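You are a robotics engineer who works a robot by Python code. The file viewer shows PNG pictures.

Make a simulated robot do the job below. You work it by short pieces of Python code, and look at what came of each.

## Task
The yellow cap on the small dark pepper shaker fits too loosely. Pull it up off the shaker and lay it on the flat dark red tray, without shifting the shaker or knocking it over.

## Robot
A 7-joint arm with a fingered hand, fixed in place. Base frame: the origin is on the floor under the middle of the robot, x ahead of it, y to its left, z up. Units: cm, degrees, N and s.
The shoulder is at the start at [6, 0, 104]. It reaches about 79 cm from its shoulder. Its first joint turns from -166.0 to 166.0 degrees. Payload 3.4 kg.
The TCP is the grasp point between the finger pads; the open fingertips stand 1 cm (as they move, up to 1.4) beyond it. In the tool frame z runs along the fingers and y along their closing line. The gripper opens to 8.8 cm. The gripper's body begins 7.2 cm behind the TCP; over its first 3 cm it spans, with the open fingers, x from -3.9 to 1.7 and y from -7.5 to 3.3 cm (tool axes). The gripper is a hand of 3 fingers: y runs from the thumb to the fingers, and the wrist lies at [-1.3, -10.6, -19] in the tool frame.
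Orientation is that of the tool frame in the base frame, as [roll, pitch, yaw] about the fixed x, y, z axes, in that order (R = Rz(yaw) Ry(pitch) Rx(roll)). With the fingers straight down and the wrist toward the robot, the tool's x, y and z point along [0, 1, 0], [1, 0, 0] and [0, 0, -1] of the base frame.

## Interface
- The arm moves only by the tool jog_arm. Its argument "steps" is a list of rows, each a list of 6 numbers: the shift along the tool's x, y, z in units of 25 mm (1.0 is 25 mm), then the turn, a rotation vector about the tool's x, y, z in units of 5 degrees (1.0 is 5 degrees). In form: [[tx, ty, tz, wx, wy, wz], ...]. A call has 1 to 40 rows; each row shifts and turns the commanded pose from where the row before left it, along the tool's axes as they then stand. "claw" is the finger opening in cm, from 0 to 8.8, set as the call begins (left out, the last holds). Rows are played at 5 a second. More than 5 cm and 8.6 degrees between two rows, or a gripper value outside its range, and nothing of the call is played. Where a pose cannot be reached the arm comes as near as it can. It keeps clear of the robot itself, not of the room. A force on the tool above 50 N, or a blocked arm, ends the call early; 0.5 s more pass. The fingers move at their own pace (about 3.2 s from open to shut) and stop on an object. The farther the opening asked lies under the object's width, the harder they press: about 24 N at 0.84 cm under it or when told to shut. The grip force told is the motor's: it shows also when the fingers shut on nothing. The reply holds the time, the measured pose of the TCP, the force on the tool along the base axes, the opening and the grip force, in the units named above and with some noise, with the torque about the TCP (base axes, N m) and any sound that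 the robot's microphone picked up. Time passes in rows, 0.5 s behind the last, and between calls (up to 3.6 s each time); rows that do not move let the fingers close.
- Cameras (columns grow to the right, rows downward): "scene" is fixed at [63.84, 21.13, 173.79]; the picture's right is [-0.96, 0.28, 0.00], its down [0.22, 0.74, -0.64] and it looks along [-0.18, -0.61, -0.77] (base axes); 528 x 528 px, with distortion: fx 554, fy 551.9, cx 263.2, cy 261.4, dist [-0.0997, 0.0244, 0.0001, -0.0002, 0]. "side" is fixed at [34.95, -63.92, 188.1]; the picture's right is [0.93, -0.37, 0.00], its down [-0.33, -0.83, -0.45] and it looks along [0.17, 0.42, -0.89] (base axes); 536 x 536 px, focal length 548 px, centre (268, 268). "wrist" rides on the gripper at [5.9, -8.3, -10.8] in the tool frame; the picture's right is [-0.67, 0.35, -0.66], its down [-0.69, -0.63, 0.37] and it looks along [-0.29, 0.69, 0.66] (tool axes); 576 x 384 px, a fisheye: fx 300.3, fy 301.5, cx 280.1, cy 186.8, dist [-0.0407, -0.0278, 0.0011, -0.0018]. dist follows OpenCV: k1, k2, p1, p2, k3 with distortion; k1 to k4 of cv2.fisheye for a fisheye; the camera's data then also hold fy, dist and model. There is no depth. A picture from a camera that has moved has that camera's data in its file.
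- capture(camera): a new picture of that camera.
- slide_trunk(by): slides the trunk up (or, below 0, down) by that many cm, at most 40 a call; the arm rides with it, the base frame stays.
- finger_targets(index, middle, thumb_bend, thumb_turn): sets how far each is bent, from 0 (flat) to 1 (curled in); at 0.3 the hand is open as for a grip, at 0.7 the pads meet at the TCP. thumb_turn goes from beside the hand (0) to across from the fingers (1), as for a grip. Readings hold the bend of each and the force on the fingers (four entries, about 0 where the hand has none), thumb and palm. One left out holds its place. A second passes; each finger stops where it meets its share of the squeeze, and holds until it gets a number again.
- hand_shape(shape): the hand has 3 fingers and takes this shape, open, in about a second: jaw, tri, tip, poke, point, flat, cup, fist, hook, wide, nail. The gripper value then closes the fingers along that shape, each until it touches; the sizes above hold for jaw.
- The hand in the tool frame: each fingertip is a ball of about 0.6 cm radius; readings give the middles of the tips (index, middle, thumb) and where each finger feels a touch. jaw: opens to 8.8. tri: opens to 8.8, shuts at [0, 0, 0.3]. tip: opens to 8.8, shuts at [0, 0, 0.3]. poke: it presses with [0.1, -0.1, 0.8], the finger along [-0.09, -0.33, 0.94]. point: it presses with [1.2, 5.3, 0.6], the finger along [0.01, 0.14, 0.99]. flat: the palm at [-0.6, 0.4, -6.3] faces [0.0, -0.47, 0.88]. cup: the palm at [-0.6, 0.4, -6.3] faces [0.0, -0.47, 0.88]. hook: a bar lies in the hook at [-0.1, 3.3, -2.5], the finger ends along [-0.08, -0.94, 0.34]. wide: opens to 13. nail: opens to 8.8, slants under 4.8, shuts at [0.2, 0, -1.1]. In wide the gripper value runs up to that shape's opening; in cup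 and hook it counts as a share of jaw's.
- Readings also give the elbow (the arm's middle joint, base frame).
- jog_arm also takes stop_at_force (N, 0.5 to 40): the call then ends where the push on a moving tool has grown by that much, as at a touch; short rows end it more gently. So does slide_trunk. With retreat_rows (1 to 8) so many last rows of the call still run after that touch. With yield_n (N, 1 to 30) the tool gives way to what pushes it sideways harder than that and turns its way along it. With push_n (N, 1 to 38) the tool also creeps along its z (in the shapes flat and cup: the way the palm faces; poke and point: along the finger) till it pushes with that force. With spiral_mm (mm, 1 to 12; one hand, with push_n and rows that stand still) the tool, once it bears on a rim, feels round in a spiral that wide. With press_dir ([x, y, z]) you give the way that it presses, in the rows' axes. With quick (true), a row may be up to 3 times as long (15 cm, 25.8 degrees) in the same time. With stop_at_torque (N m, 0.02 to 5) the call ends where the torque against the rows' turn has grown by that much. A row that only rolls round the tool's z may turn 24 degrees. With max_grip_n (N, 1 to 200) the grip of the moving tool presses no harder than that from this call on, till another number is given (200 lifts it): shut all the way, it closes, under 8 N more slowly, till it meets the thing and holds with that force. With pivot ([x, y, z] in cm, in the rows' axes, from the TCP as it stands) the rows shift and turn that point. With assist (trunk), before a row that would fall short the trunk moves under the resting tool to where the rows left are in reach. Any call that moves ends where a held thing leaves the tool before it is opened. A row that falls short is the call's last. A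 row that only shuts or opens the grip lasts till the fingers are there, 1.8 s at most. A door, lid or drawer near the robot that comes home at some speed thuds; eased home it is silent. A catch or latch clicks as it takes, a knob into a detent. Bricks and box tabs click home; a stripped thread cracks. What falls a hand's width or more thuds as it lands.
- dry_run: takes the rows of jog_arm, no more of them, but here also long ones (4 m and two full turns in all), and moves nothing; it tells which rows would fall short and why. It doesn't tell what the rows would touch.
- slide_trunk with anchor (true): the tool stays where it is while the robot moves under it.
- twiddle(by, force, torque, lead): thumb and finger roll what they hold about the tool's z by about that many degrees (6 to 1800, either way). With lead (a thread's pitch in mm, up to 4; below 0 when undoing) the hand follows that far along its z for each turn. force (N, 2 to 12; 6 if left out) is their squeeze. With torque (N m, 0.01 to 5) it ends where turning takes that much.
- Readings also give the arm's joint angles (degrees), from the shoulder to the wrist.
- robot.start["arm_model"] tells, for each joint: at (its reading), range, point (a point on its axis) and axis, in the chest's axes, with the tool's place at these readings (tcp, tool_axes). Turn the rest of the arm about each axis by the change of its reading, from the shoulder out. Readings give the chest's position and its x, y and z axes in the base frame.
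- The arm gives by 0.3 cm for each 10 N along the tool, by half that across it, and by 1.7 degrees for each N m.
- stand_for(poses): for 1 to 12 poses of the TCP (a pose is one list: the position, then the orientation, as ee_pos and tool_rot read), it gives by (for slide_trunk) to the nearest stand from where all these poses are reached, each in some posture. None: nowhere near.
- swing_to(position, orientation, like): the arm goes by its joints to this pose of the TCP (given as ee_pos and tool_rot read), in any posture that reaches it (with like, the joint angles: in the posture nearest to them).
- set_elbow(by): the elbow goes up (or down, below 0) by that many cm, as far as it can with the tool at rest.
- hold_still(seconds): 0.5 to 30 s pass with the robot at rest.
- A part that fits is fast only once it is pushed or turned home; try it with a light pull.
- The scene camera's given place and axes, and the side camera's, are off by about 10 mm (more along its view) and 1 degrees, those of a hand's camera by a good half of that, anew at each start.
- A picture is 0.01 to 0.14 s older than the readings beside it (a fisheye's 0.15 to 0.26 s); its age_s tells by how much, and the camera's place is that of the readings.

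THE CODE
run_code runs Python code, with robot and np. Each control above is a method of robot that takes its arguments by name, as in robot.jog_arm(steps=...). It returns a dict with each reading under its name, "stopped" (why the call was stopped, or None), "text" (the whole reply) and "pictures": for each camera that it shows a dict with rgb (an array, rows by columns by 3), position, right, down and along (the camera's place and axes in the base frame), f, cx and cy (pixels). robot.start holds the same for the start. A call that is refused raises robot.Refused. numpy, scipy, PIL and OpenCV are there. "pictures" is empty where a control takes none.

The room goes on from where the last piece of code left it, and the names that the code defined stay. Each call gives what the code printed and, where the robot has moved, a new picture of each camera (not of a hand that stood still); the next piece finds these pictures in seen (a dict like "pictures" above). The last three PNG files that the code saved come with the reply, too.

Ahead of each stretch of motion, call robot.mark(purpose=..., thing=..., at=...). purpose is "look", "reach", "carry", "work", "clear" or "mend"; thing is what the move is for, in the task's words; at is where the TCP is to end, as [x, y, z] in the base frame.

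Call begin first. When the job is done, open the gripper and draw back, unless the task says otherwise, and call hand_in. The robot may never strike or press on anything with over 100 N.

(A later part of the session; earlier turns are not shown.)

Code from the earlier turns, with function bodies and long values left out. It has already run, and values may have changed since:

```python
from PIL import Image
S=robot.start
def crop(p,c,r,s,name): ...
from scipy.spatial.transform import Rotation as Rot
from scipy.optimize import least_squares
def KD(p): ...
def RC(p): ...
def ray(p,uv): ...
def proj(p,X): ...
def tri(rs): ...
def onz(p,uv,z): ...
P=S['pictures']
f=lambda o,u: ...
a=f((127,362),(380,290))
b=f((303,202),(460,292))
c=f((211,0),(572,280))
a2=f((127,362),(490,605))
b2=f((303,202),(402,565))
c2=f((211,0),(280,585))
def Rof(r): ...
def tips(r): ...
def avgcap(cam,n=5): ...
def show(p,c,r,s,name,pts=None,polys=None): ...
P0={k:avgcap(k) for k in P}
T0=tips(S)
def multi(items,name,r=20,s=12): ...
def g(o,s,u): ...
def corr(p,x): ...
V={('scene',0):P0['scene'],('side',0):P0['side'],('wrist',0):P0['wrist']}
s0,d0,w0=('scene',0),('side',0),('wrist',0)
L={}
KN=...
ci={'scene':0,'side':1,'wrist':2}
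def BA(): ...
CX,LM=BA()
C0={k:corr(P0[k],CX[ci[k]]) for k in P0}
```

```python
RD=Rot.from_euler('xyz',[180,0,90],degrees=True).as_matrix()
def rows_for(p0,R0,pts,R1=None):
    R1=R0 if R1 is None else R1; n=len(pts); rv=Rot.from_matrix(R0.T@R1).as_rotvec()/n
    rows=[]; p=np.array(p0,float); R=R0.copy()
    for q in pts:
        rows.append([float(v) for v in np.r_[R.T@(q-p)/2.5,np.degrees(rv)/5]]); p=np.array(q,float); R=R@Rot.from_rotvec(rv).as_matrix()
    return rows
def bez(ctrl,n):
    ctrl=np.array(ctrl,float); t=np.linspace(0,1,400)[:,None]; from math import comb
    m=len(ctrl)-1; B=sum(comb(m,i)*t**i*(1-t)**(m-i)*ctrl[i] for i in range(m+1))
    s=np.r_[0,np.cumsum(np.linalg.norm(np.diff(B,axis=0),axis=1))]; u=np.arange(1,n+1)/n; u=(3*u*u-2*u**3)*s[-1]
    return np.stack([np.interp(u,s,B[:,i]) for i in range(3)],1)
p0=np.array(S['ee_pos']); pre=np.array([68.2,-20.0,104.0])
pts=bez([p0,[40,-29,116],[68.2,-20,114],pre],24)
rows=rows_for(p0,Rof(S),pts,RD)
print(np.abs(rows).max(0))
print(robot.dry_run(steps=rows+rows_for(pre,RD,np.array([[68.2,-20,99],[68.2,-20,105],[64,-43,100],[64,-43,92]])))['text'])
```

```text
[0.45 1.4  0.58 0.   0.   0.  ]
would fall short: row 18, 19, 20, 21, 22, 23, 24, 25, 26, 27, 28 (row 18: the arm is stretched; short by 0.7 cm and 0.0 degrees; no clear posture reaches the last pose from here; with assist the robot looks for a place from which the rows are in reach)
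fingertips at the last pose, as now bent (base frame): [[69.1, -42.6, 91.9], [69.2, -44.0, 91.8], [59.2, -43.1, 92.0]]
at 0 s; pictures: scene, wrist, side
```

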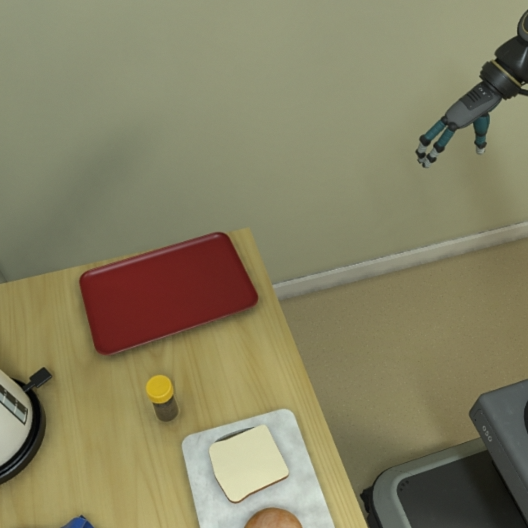

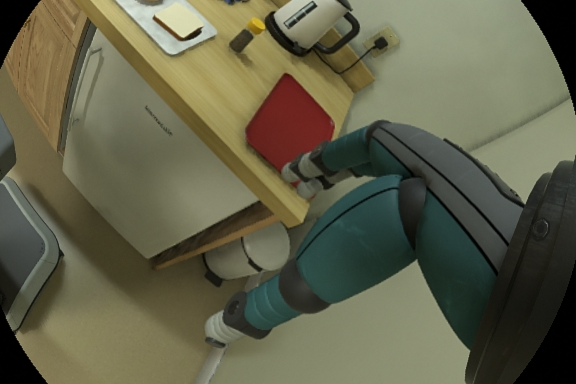

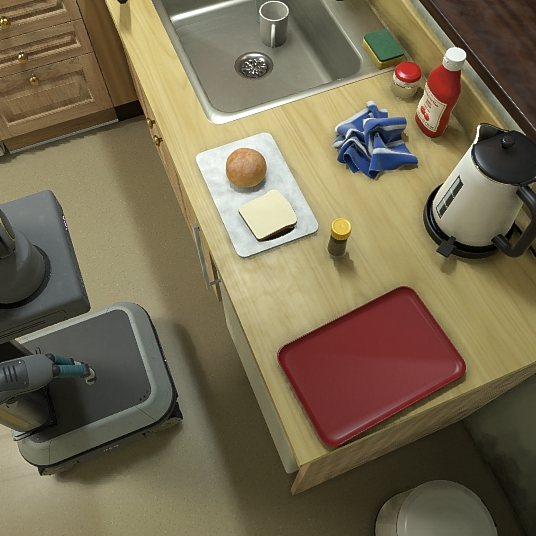

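```python
sh=np.array([6.02,-0.07,104.0]); W=np.array([-1.3,-10.6,-19])
for i in (15,16,17): print(i+1,np.linalg.norm(pts[i]+RD@W-sh))
M=S['arm_model']; Pm=np.array(M['point']); print(np.linalg.norm(Pm[3]-Pm[1])+np.linalg.norm(Pm[5]-Pm[3]))
def ori(p,phi,th=0):
    R=RD@Rot.from_euler('y',phi,degrees=True).as_matrix()@Rot.from_euler('x',-th,degrees=True).as_matrix()
    w=R@W; dz=np.arctan2(*(sh-p)[[1,0]])-np.arctan2(w[1],w[0])
    return Rot.from_euler('z',dz).as_matrix()@R
eul=lambda R:Rot.from_matrix(R).as_euler('xyz',degrees=True)
G=np.array([68.2,-20.1,99.4]); Tp=np.array([57,-42.5,92.4])
for phi in (0,10,15,20,25):
    R=ori(G,phi); R2=ori(Tp,phi)
    ps=[(G,R),(G+[0,0,5],R),(Tp,R2),(Tp+[0,0,6],R2)]
    print(phi,eul(R),eul(R2),[round(np.linalg.norm(p+r@W-sh),1) for p,r in ps],[round(np.linalg.norm(p+r@W-sh-[0,0,7]),1) for p,r in ps])
    print('  ',robot.stand_for(poses=[[float(v) for v in np.r_[p,eul(r)]] for p,r in ps])['text'])
    pre=G+[0,0,4]; pts_=bez([p0,[40,-29,112],G+[-3,-1,8],pre],24)
    rw=rows_for(p0,Rof(S),pts_,R)+rows_for(pre,R,np.array([G,pre]))+rows_for(pre,R,bez([pre,Tp+[0,0,10],Tp],12),R2)
    print('  ',robot.dry_run(steps=rw)['text'])
```

```text
16 54.8901251684444
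17 56.21969434781691
18 57.4207197567099
57.507913472661954
0 [180.     0.    65.15] [180.     0.    43.24] [np.float64(56.5), np.float64(58.0), np.float64(56.1), np.float64(57.2)] [np.float64(55.1), np.float64(56.0), np.float64(55.6), np.float64(56.0)]
   by: None
   would fall short: row 23 (row 23: the arm is stretched; short by 0.7 cm and 1.0 degrees; another posture of the arm reaches the last pose; with assist the robot looks for a place from which the rows are in reach)
fingertips at the last pose, as now bent (base frame): [[60.8, -45.9, 92.3], [59.9, -46.9, 92.2], [53.7, -39.0, 92.4]]
10 [180.   -10.    48.78] [180.   -10.    26.86] [np.float64(55.5), np.float64(57.0), np.float64(55.2), np.float64(56.3)] [np.float64(54.2), np.float64(55.1), np.float64(54.8), np.float64(55.1)]
   by: None
   every row is in reach
fingertips at the last pose, as now bent (base frame): [[59.9, -46.7, 92.4], [58.7, -47.4, 92.1], [55.0, -38.1, 92.4]]
15 [180.   -15.    41.93] [180.   -15.    20.01] [np.float64(54.7), np.float64(56.2), np.float64(54.4), np.float64(55.5)] [np.float64(53.4), np.float64(54.3), np.float64(54.1), np.float64(54.3)]
   by: None
   every row is in reach
fingertips at the last pose, as now bent (base frame): [[59.4, -47.0, 92.5], [58.1, -47.5, 92.0], [55.5, -37.9, 92.4]]
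20 [180.   -20.    36.08] [180.   -20.    14.16] [np.float64(53.8), np.float64(55.2), np.float64(53.5), np.float64(54.5)] [np.float64(52.5), np.float64(53.3), np.float64(53.2), np.float64(53.4)]
   by: None
   every row is in reach
fingertips at the last pose, as now bent (base frame): [[58.9, -47.2, 92.5], [57.7, -47.6, 91.9], [56.0, -37.7, 92.4]]
25 [180.   -25.    31.16] [180.   -25.     9.25] [np.float64(52.7), np.float64(54.1), np.float64(52.5), np.float64(53.4)] [np.float64(51.5), np.float64(52.3), np.float64(52.3), np.float64(52.4)]
   by: 0.0
   every row is in reach
fingertips at the last pose, as now bent (base frame): [[58.4, -47.3, 92.5], [57.2, -47.6, 91.8], [56.4, -37.6, 92.4]]
at 0 s; pictures: scene, wrist, side
```

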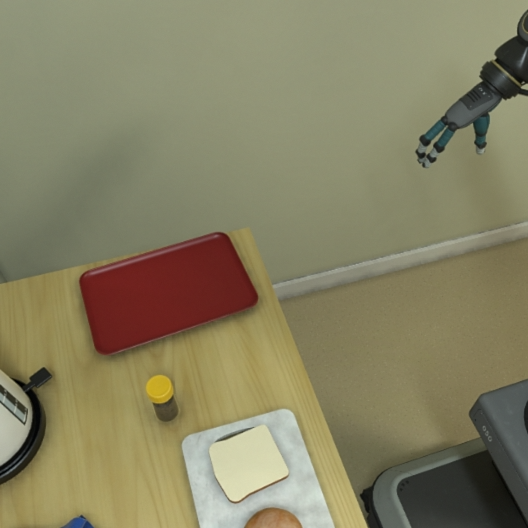

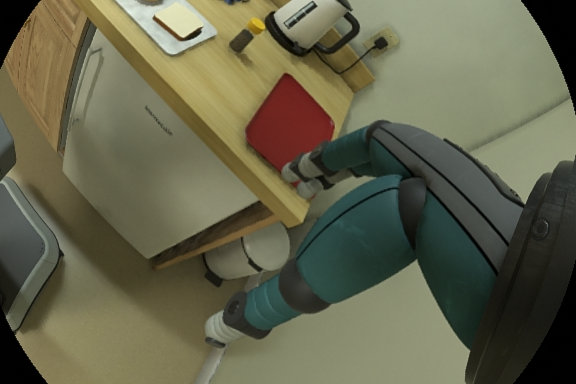

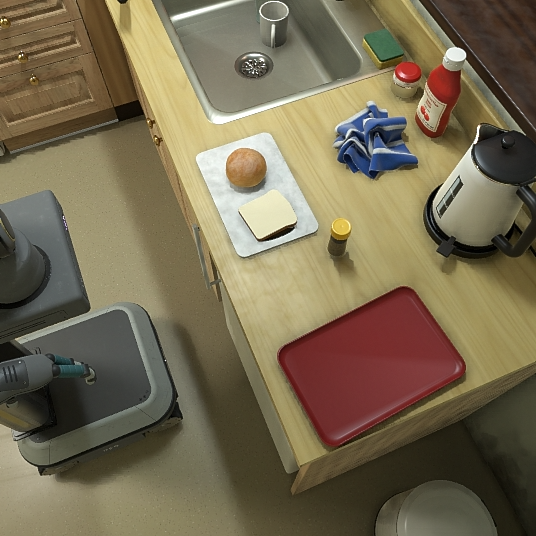

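```python
def ori2(yaw,phi=10,th=4):
    return Rot.from_euler('z',yaw-90,degrees=True).as_matrix()@RD@Rot.from_euler('y',phi,degrees=True).as_matrix()@Rot.from_euler('x',-th,degrees=True).as_matrix()
RG=ori2(60); RT=ori2(38)
pre=G+[0,0,4.3]; pts=bez([p0,[40,-29,112],G+[-3,-1,9],pre],24)
print([round(float(np.linalg.norm(p+r@W-sh)),1) for p,r in [(G,RG),(pre,RG),(Tp,RT)]])
rows=rows_for(p0,Rof(S),pts,RG)
t=robot.dry_run(steps=rows+rows_for(pre,RG,np.array([G,pre]))+rows_for(pre,RG,bez([pre,Tp+[0,0,10],Tp],12),RT))['text']; print(t)
def rep(r): print(r['text'])
if 'every row is in reach' in t:
    robot.mark(purpose='reach',thing='yellow cap',at=[float(v) for v in G])
    r1=robot.jog_arm(steps=rows,claw=6.5); rep(r1); cmd=pre.copy()
```

```text
[54.4, 55.6, 54.1]
every row is in reach
fingertips at the last pose, as now bent (base frame): [[60.6, -46.1, 92.7], [59.6, -47.0, 92.4], [54.2, -38.6, 92.0]]
time_s: 5.3
ee_pos: [68.5, -20.06, 103.8]
tool_rot: [176.1, -10.1, 60.0]
contact_force: [0.3, 0.3, -0.3]
torque: [-0.03, -0.01, -0.03]
opening: 6.7
gripper_force: 0.0
shape: jaw
bend: [0.41, 0.4, 0.39, 0.99]
finger forces: [0.0, 0.0, 0.0, 0.0, 0.1, 0.0]
fingertips: [[0.52, 3.76, 0.35], [-0.9, 3.75, 0.32], [-0.02, -3.9, 0.24]]
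joint angles: [20.6, 49.4, 1.7, 41.0, -0.5, 47.8, 13.9]
elbow: [26.59, -7.36, 118.21]
joints allow a turn about the tool's z of: [20.0, -30.0]
trunk travel left (down, up): [-51.3, 7.7]
chest position: [-0.0, -0.09, 103.99]
chest axes: [[1.0, 0.0, -0.0001], [0.0, 1.0, -0.0002], [0.0001, 0.0002, 1.0]]
at 5 s; pictures: scene, wrist, side
```

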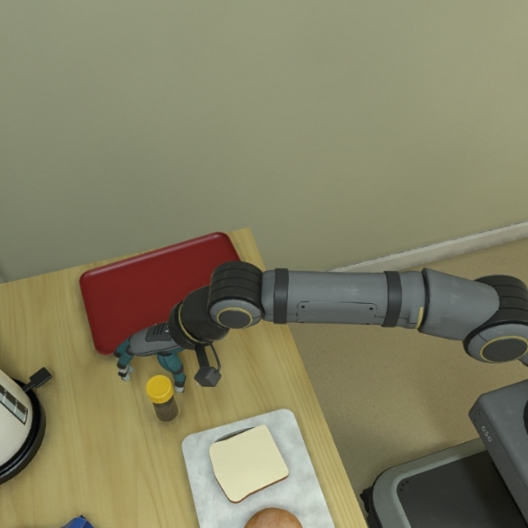

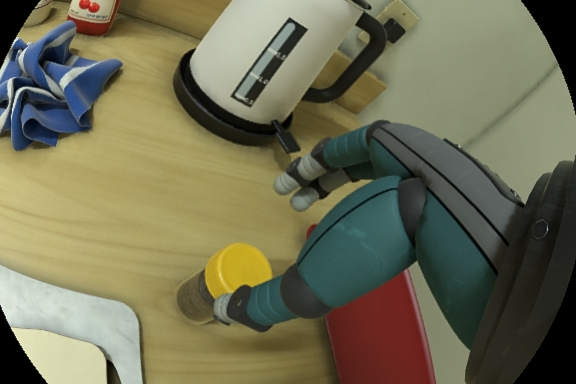

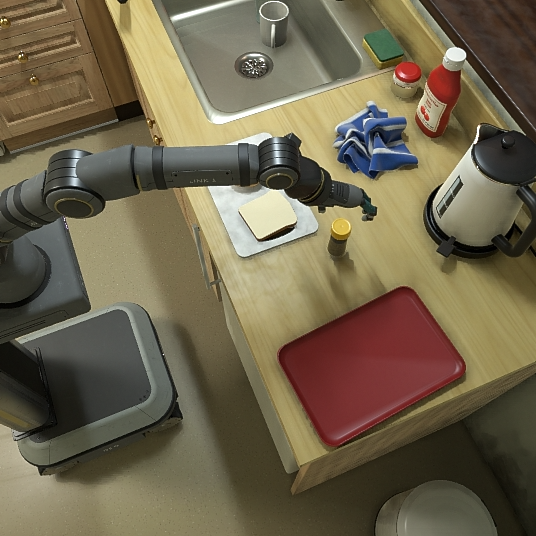

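```python
P1={k:avgcap(k) for k in P0}; rr=robot.capture(camera='side'); print(rr['text'])
T1=tips(r1); print(T1)
def circ(c,r,n=72):
    t=np.linspace(0,2*np.pi,n); return np.array(c)+np.stack([r*np.cos(t),r*np.sin(t),0*t],1)
cap=LM['cap']
for k,c_,r,s in (('scene',(152,385),44,12),('side',(350,222),40,12),('wrist',(250,245),88,6)):
    C=corr(P1[k],CX[ci[k]])
    print(k,show(C,c_,r,s,k+'.png',proj(C,np.vstack([T1,cap])),[proj(C,circ(cap,2)),proj(C,circ(cap-[0,0,1.9],2))]))
```

```text
taken
[[ 72.03 -21.49 103.8 ]
 [ 71.32 -22.7  103.58]
 [ 65.18 -18.06 103.3 ]]
scene (108, 341)
side (310, 182)
wrist (162, 157)
at 5 s; pictures: scene.png, side.png, wrist.png
```

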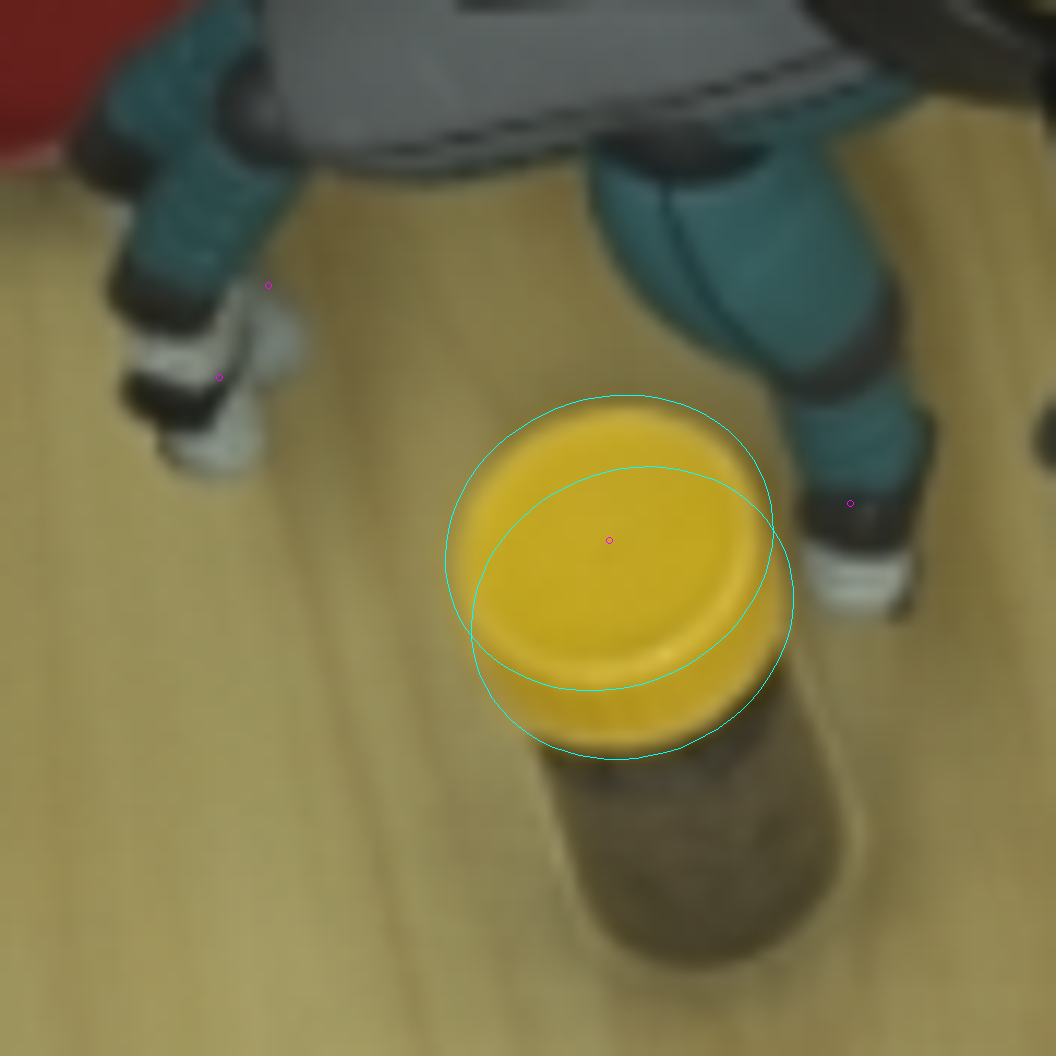

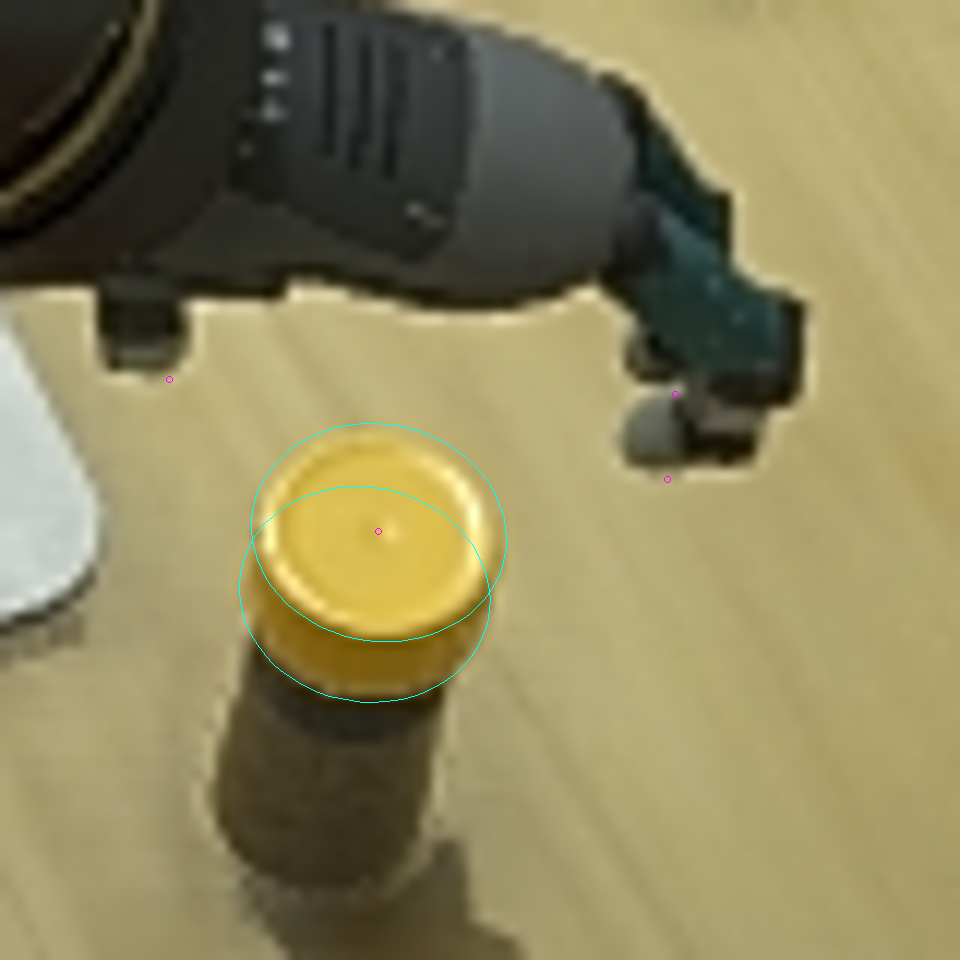

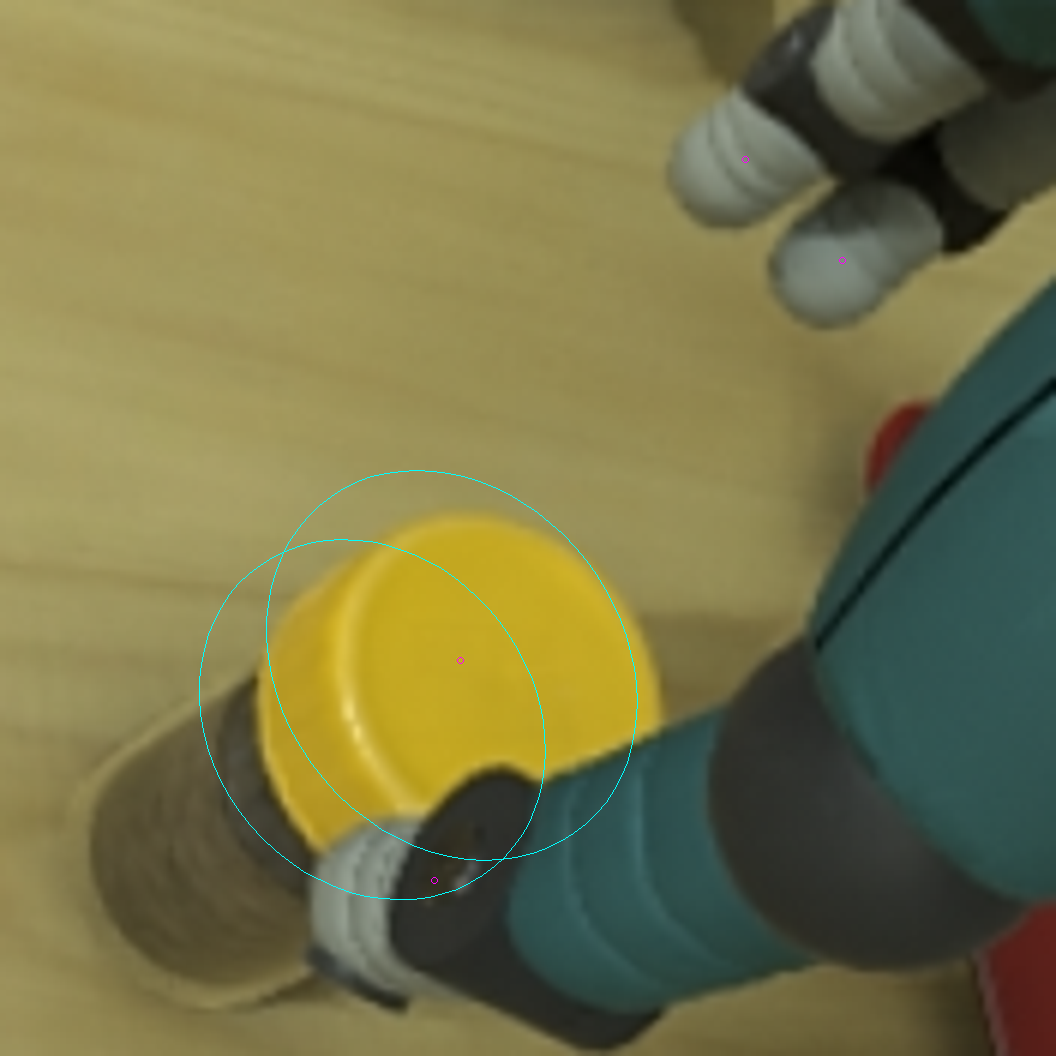

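```python
print(rr.keys())
def rel(r,p): R=Rof(r); return R.T@(p['position']-np.array(r['ee_pos'])), R.T@RC(p)
tc,Rc=rel(S,P['wrist']); print(tc,eul(Rc))
if r1['pictures']: 
    t_,R_=rel(r1,r1['pictures']['wrist']); print(t_,eul(R_))
def toolpose(p): R=RC(p)@Rc.T; return p['position']-R@tc,R
for p in (P0['wrist'],P1['wrist'],seen['wrist']): t_,R_=toolpose(p); print(t_,eul(R_))
for i in range(4): t_,R_=toolpose(robot.capture(camera='wrist')['pictures']['wrist']); print(t_,eul(R_))
print(show(P1['wrist'],(85,325),66,8,'a.png'))
multi([(P1['scene'],(40,378),None),(P1['side'],(446,247),None),(P1['wrist'],(287,140),None)],'b.png')
```

```text
dict_keys(['stopped', 'text', 'taken', 'pictures'])
[  5.72  -8.22 -10.93] [ 29.05  40.82 152.53]
[ 15.67 -37.   117.56] [-180.     0.1   90. ]
[ 68.37 -19.96 103.61] [176.16  -9.85  60.02]
[ 68.37 -19.96 103.61] [176.16  -9.85  60.02]
[ 68.37 -19.96 103.61] [176.16  -9.85  60.02]
[ 68.37 -19.96 103.61] [176.16  -9.85  60.02]
[ 68.37 -19.96 103.61] [176.16  -9.85  60.02]
[ 68.37 -19.96 103.61] [176.16  -9.85  60.02]
(19, 259)
(20, 358)
(426, 227)
(267, 120)
at 5 s; pictures: a.png, t.png, b.png
```

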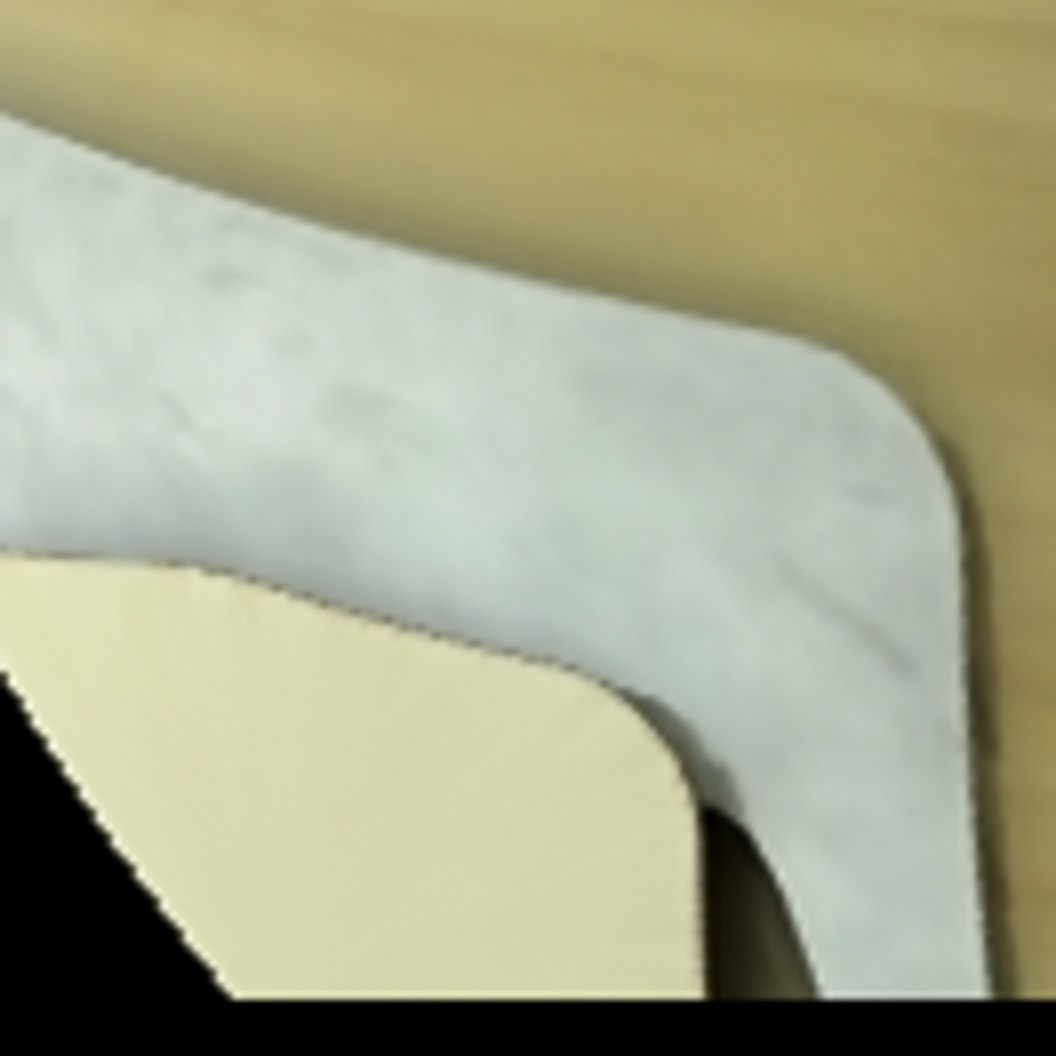

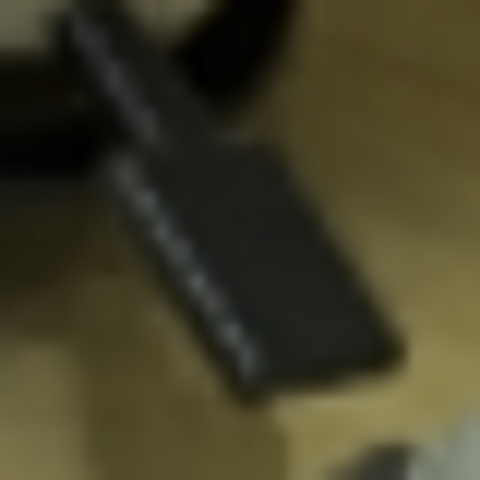

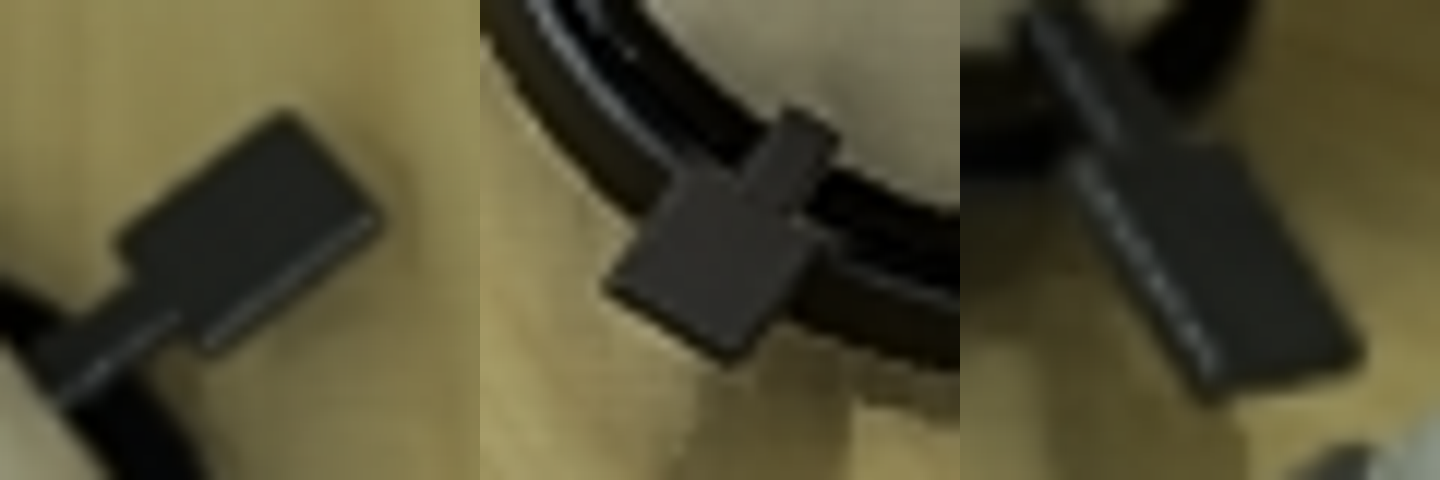

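```python
tc=np.array([5.9,-8.3,-10.8])
tp0,R0_=toolpose(P0['wrist']); tp1,R1_=toolpose(P1['wrist']); print(tp0,tp1,'cmd',pre+tp0-p0)
T0=tp0+np.array(S['fingertips'])@R0_.T; T1=tp1+np.array(r1['fingertips'])@R1_.T
w1=('wrist',1); V[w1]=P1['wrist']
L['D'][w1]=g((19,259),8,(655,724)); L['F'][w1]=g((19,259),8,(950,366))
L['k1']={s0:g((20,358),12,(382,218)),d0:g((426,227),12,(124,286)),w1:g((267,120),12,(252,392))}
L['k2']={s0:g((20,358),12,(287,108)),d0:g((426,227),12,(250,366)),w1:g((267,120),12,(402,358))}
L['cap']={s0:g((108,341),12,(608,543)),d0:g((310,182),12,(374,530)),w0:c}
KN=[(s0,0,T0[0],g((398,105),10,(292,595)),1),(s0,0,T0[2],g((398,105),10,(822,458)),1),(d0,0,T0[1],g((68,355),20,(445,525)),1),
    (w0,0,T0[0],g((145,133),4,(584,161)),1.5),(w0,0,T0[1],g((145,133),4,(645,228)),1.5),(w0,0,T0[2],g((145,133),4,(298,783)),2),
    (s0,1,T1[0],g((108,341),12,(215,430)),.6),(s0,1,T1[1],g((108,341),12,(260,338)),.6),(s0,1,T1[2],g((108,341),12,(856,562)),.6),
    (d0,1,T1[0],g((310,182),12,(662,346)),.6),(d0,1,T1[1],g((310,182),12,(657,432)),.6),(d0,1,T1[2],g((310,182),12,(146,332)),.6),
    (w1,1,T1[0],g((162,157),6,(728,168)),1.2),(w1,1,T1[1],g((162,157),6,(828,270)),1.2),(w1,1,T1[2],g((162,157),6,(400,905)),2)]
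# cap outline points
from scipy.ndimage import map_coordinates, gaussian_filter
def outline(p,c0,rmin,rmax,angs):
    im=p['rgb'].astype(float); Y=(im[...,0]+im[...,1])/2-im[...,2]+ (im[...,0]-im[...,1])
    out=[]
    for a_ in np.radians(angs):
        r=np.arange(rmin,rmax,.1); v=map_coordinates(Y,[c0[1]+r*np.sin(a_),c0[0]+r*np.cos(a_)],order=3)
        d=np.gradient(gaussian_filter(v,7)); i=np.argmin(d); out.append((c0[0]+r[i]*np.cos(a_),c0[1]+r[i]*np.sin(a_)))
    return np.array(out)
OL={s0:outline(P1['scene'],(159,388.5),8,19,np.arange(0,360,15)),d0:outline(P1['side'],(340.5,228.5),8,16,np.arange(0,360,15)),
    w1:outline(P1['wrist'],(238,275),26,42,np.arange(145,355,10))}
def hull_res(C,X,r,h,pts,fil=.2):
    rings=[circ(X-[0,0,fil*(1-np.sin(t))],r-fil*(1-np.cos(t))) for t in (0,.8,1.57)]+[circ(X-[0,0,h],r)]
    q=proj(C,np.vstack(rings)); t=np.linspace(0,2*np.pi,180,endpoint=False); n=np.stack([np.cos(t),np.sin(t)])
    return (pts@n-(q@n).max(0)).max(1)
TP={0:tp0,1:tp1}; HS={0:[.3]*3+[.4]*3,1:[.01]*6}
def BA2():
    names=list(L); X0=np.concatenate([tri([ray(V[k],u) for k,u in L[n].items()])[0] for n in names]); nh=len(TP); o0=20+6*nh
    def cams(x):
        H={j:(Rot.from_rotvec(np.radians(x[20+6*j:23+6*j])).as_matrix(),x[23+6*j:26+6*j]) for j in TP}
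        mv=lambda j,X:H[j][0]@(X-TP[j])+TP[j]+H[j][1]
        C={k:corr(V[k],x[6*ci[k[0]]:][:6]) for k in V}
        for k in C:
            if k[0]=='wrist':
                q=C[k]; q['position']=mv(k[1],q['position']); q['right'],q['down'],q['along']=(H[k[1]][0]@RC(q)).T
        return C,mv
    def res(x):
        r=[]; C,mv=cams(x)
        for i,n in enumerate(names):
            for k,u in L[n].items(): r+=list((proj(C[k],x[o0+3*i:o0+3+3*i])[0]-u)/(1.2 if k[0]=='wrist' and k[1] else .6))
        for k,j,X,u,s in KN: r+=list((proj(C[k],mv(j,X))[0]-u)/s)
        i=names.index('cap')
        for k,pp in OL.items(): r+=list(hull_res(C[k],x[o0+3*i:o0+3+3*i],x[18],x[19],pp)/.8)
        r+=list(x[:18]/np.array([.6,.6,.6,.6,.6,1.]*2+[.35,.35,.35,.35,.35,.5]))
        for j in TP: r+=list(x[20+6*j:26+6*j]/np.array(HS[j]))
        return np.array(r)
    o=least_squares(res,np.r_[np.zeros(18),1.9,1.8,np.zeros(6*nh),X0],loss='soft_l1',f_scale=2); sg=np.sqrt(np.diag(np.linalg.inv(o.jac.T@o.jac)))
    print('cost',o.cost,len(o.fun)); print(o.x[:18].reshape(3,6)); print('r,h',o.x[18:20],sg[18:20],'hand',o.x[20:o0])
    for i,n in enumerate(names): print(n,o.x[o0+3*i:o0+3+3*i],sg[o0+3*i:o0+3+3*i])
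    return o.x,cams(o.x)[0],{n:o.x[o0+3*i:o0+3+3*i] for i,n in enumerate(names)}
X,CC,LM=BA2(); CX=X[:18].reshape(3,6); cap=LM['cap']; cr,ch=X[18:20]
for k,c_,r,s in ((s0,(152,385),44,12),(d0,(350,222),40,12),(w1,(250,245),88,6)):
    C=dict(CC[k]); C['rgb']=P1[k[0]]['rgb']
    show(C,c_,r,s,k[0]+'.png',np.vstack([proj(C,np.vstack([T1,cap])),OL[k]]),[proj(C,circ(cap-[0,0,.2],cr)),proj(C,circ(cap-[0,0,ch],cr)),proj(C,circ([cap[0],cap[1],LM['corner'][2]],cr))])
```

```text
[ 15.75 -37.18 117.69] [ 68.33 -20.17 103.71] cmd [ 68.28 -20.28 103.83]
cost 25.99957469398599 193
[[ 0.31 -0.08  0.52 -0.3  -0.78  1.95]
 [-0.47  0.39  0.6   0.32  0.39 -0.22]
 [-0.23  0.41 -0.79  0.27  0.26  0.3 ]]
r,h [1.9  1.79] [0.03 0.1 ] hand [-0.11 -0.2  -0.06 -0.   -0.13 -0.26 -0.    0.    0.   -0.    0.    0.  ]
corner [ 44.5  -56.05  90.93] [0.2  0.22 0.29]
A [ 54.06 -13.83  92.78] [0.12 0.12 0.18]
B [52.9  -5.69 92.65] [0.13 0.14 0.2 ]
C [61.53 -4.02 92.86] [0.12 0.13 0.2 ]
D [ 62.79 -12.9   92.74] [0.09 0.1  0.18]
E [ 49.05 -16.02  91.61] [0.13 0.14 0.19]
F [ 66.93 -15.96  91.52] [0.09 0.09 0.19]
cap [ 67.95 -20.99  99.92] [0.04 0.05 0.09]
k1 [ 84.46 -30.4   94.76] [0.13 0.12 0.18]
k2 [ 85.6  -32.44  94.8 ] [0.14 0.13 0.18]
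at 5 s; pictures: scene.png, side.png, wrist.png
```

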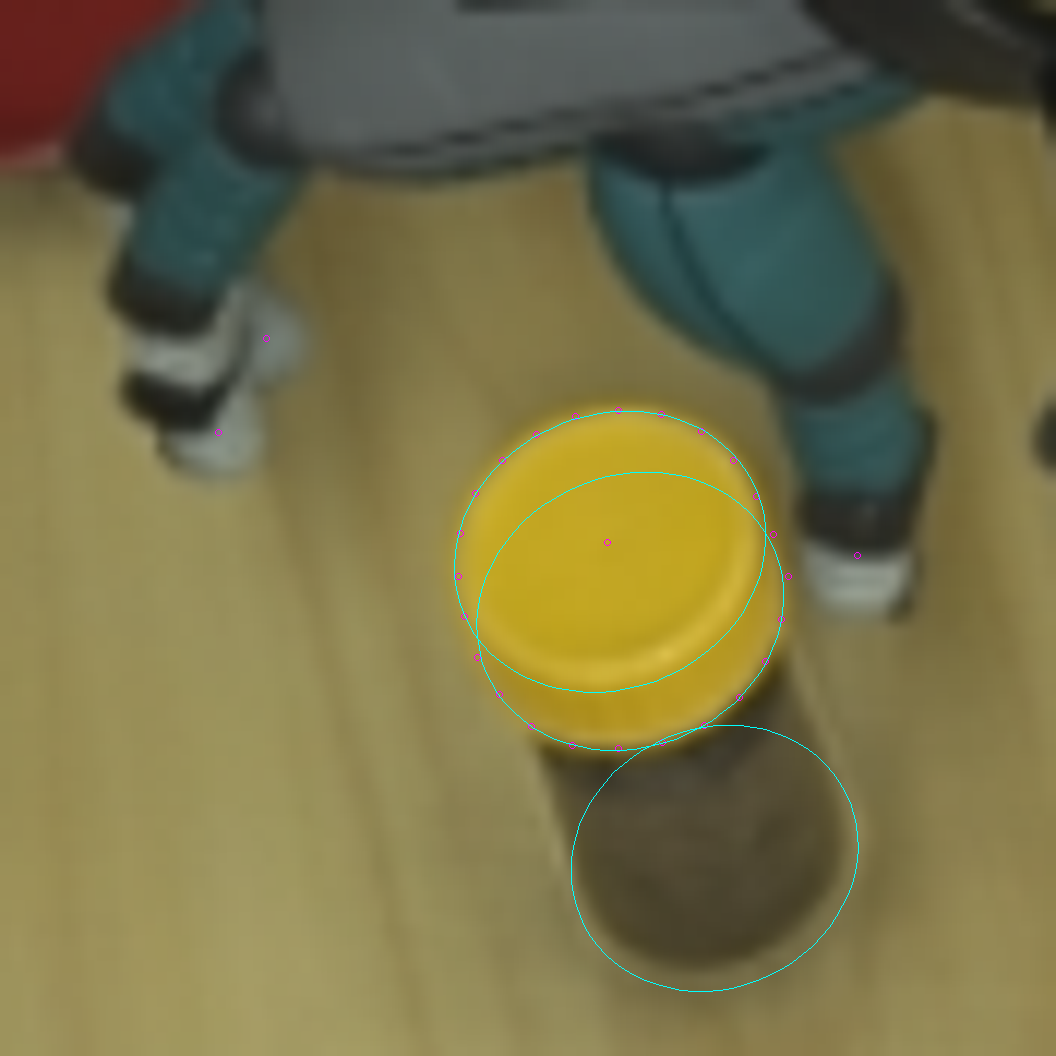

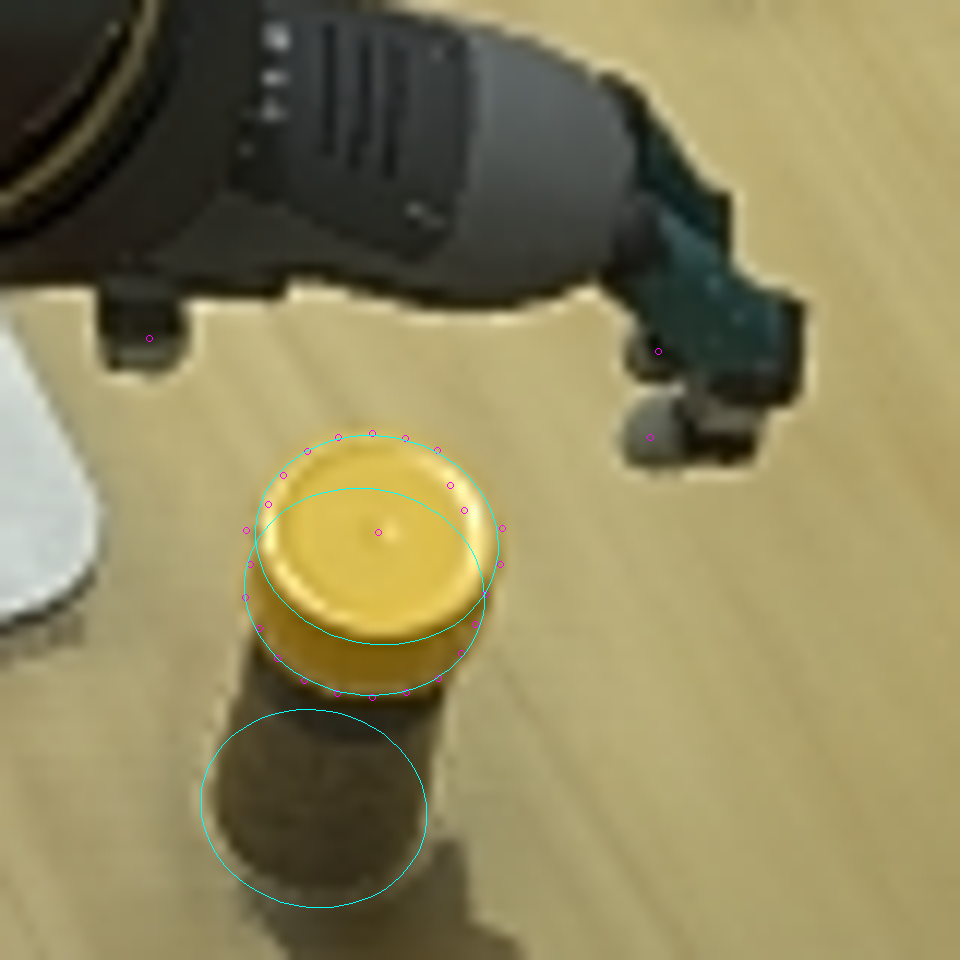

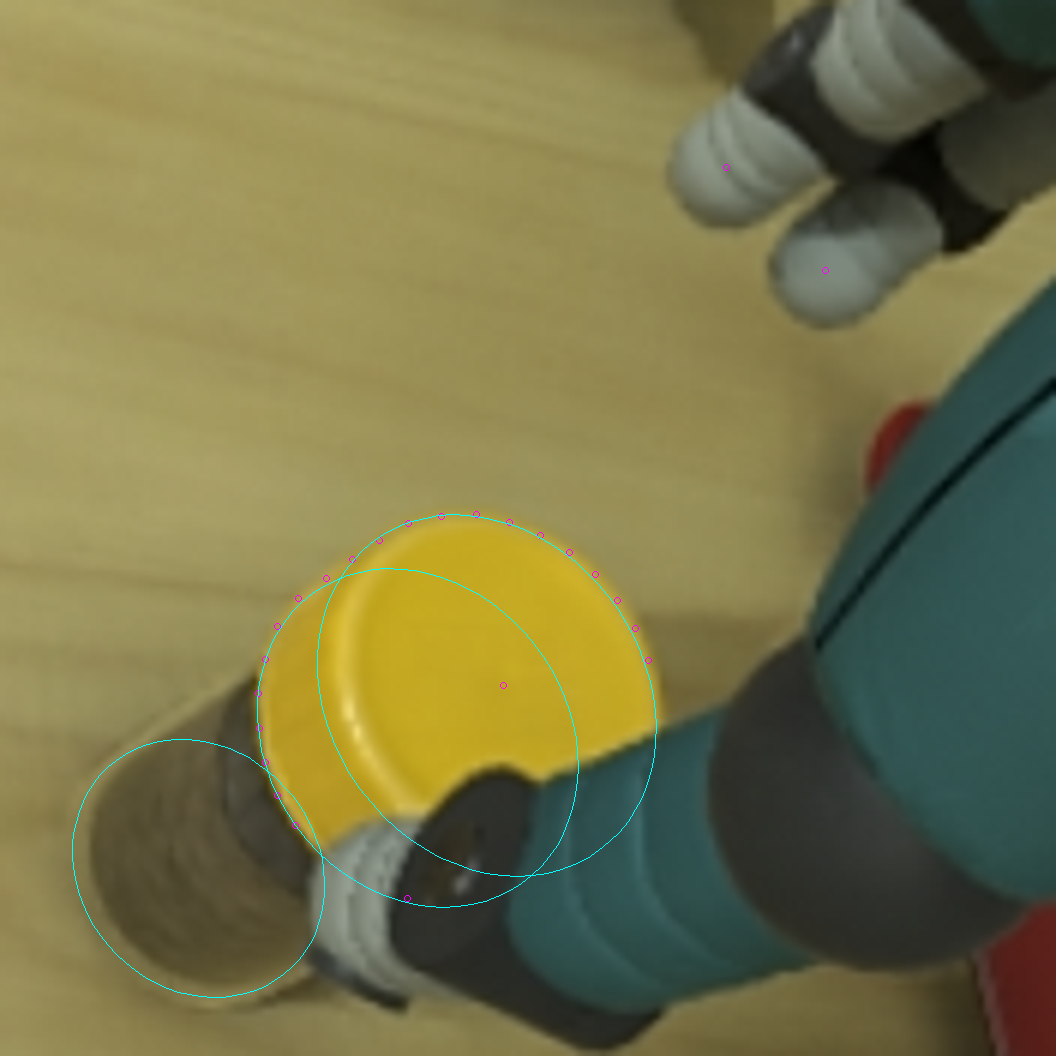

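```python
gc=np.array([-0.1,0,0.35])
G=cap-[0,0,0.78]-R1_@gc; print(G)
cur=(tp1*2+(pre+tp0-p0))/3
pts=bez([cur,[G[0],G[1],cur[2]-1.2],G+[0,0,2],G],7)
robot.mark(purpose='reach',thing='yellow cap',at=[float(v) for v in G])
r2=robot.jog_arm(steps=rows_for(cur,R1_,pts),claw=4.9); rep(r2)
P2={k:avgcap(k,3) for k in P0}
tp2,R2_=toolpose(P2['wrist']); T2=tp2+np.array(r2['fingertips'])@R2_.T; print(tp2,T2-cap,np.linalg.norm((T2-cap)[:,:2],axis=1))
def over(Pn,T,capc=None,wc=(255,245)):
    capc=cap if capc is None else capc
    for k,c_,r,s in (('scene',(155,388),44,10),('side',(345,230),40,10),('wrist',wc,88,6)):
        C=corr(Pn[k],CX[ci[k]])
        show(C,c_,r,s,k+'.png',proj(C,np.vstack([T,capc])),[proj(C,circ(capc-[0,0,.2],cr)),proj(C,circ(capc-[0,0,ch],cr)),proj(C,circ([cap[0],cap[1],LM['corner'][2]],cr))])
over(P2,T2)
```

```text
[ 67.95 -20.94  99.5 ]
time_s: 7.1
ee_pos: [68.09, -20.87, 99.57]
tool_rot: [176.0, -10.0, 60.1]
contact_force: [0.3, 0.2, 0.4]
torque: [0.0, 0.01, 0.0]
opening: 4.99
gripper_force: 0.0
shape: jaw
bend: [0.48, 0.48, 0.46, 1.0]
finger forces: [0.1, 0.0, 0.1, 0.0, 0.1, 0.0]
fingertips: [[0.51, 3.04, 0.34], [-0.94, 3.02, 0.36], [0.14, -3.12, 0.29]]
joint angles: [21.7, 48.5, 2.1, 50.4, 0.0, 39.2, 12.7]
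elbow: [26.5, -7.82, 118.79]
joints allow a turn about the tool's z of: [30.0, -40.0]
trunk travel left (down, up): [-51.3, 7.7]
chest position: [-0.0, -0.09, 103.99]
chest axes: [[1.0, 0.0, -0.0001], [0.0, 1.0, -0.0002], [0.0001, 0.0002, 1.0]]
[ 68.1  -20.92  99.55] [[ 3.06 -1.   -0.41]
 [ 2.33 -2.23 -0.68]
 [-2.42  1.81 -0.85]] [3.22 3.22 3.02]
at 7 s; pictures: scene, wrist, side, scene.png, side.png, wrist.png
```

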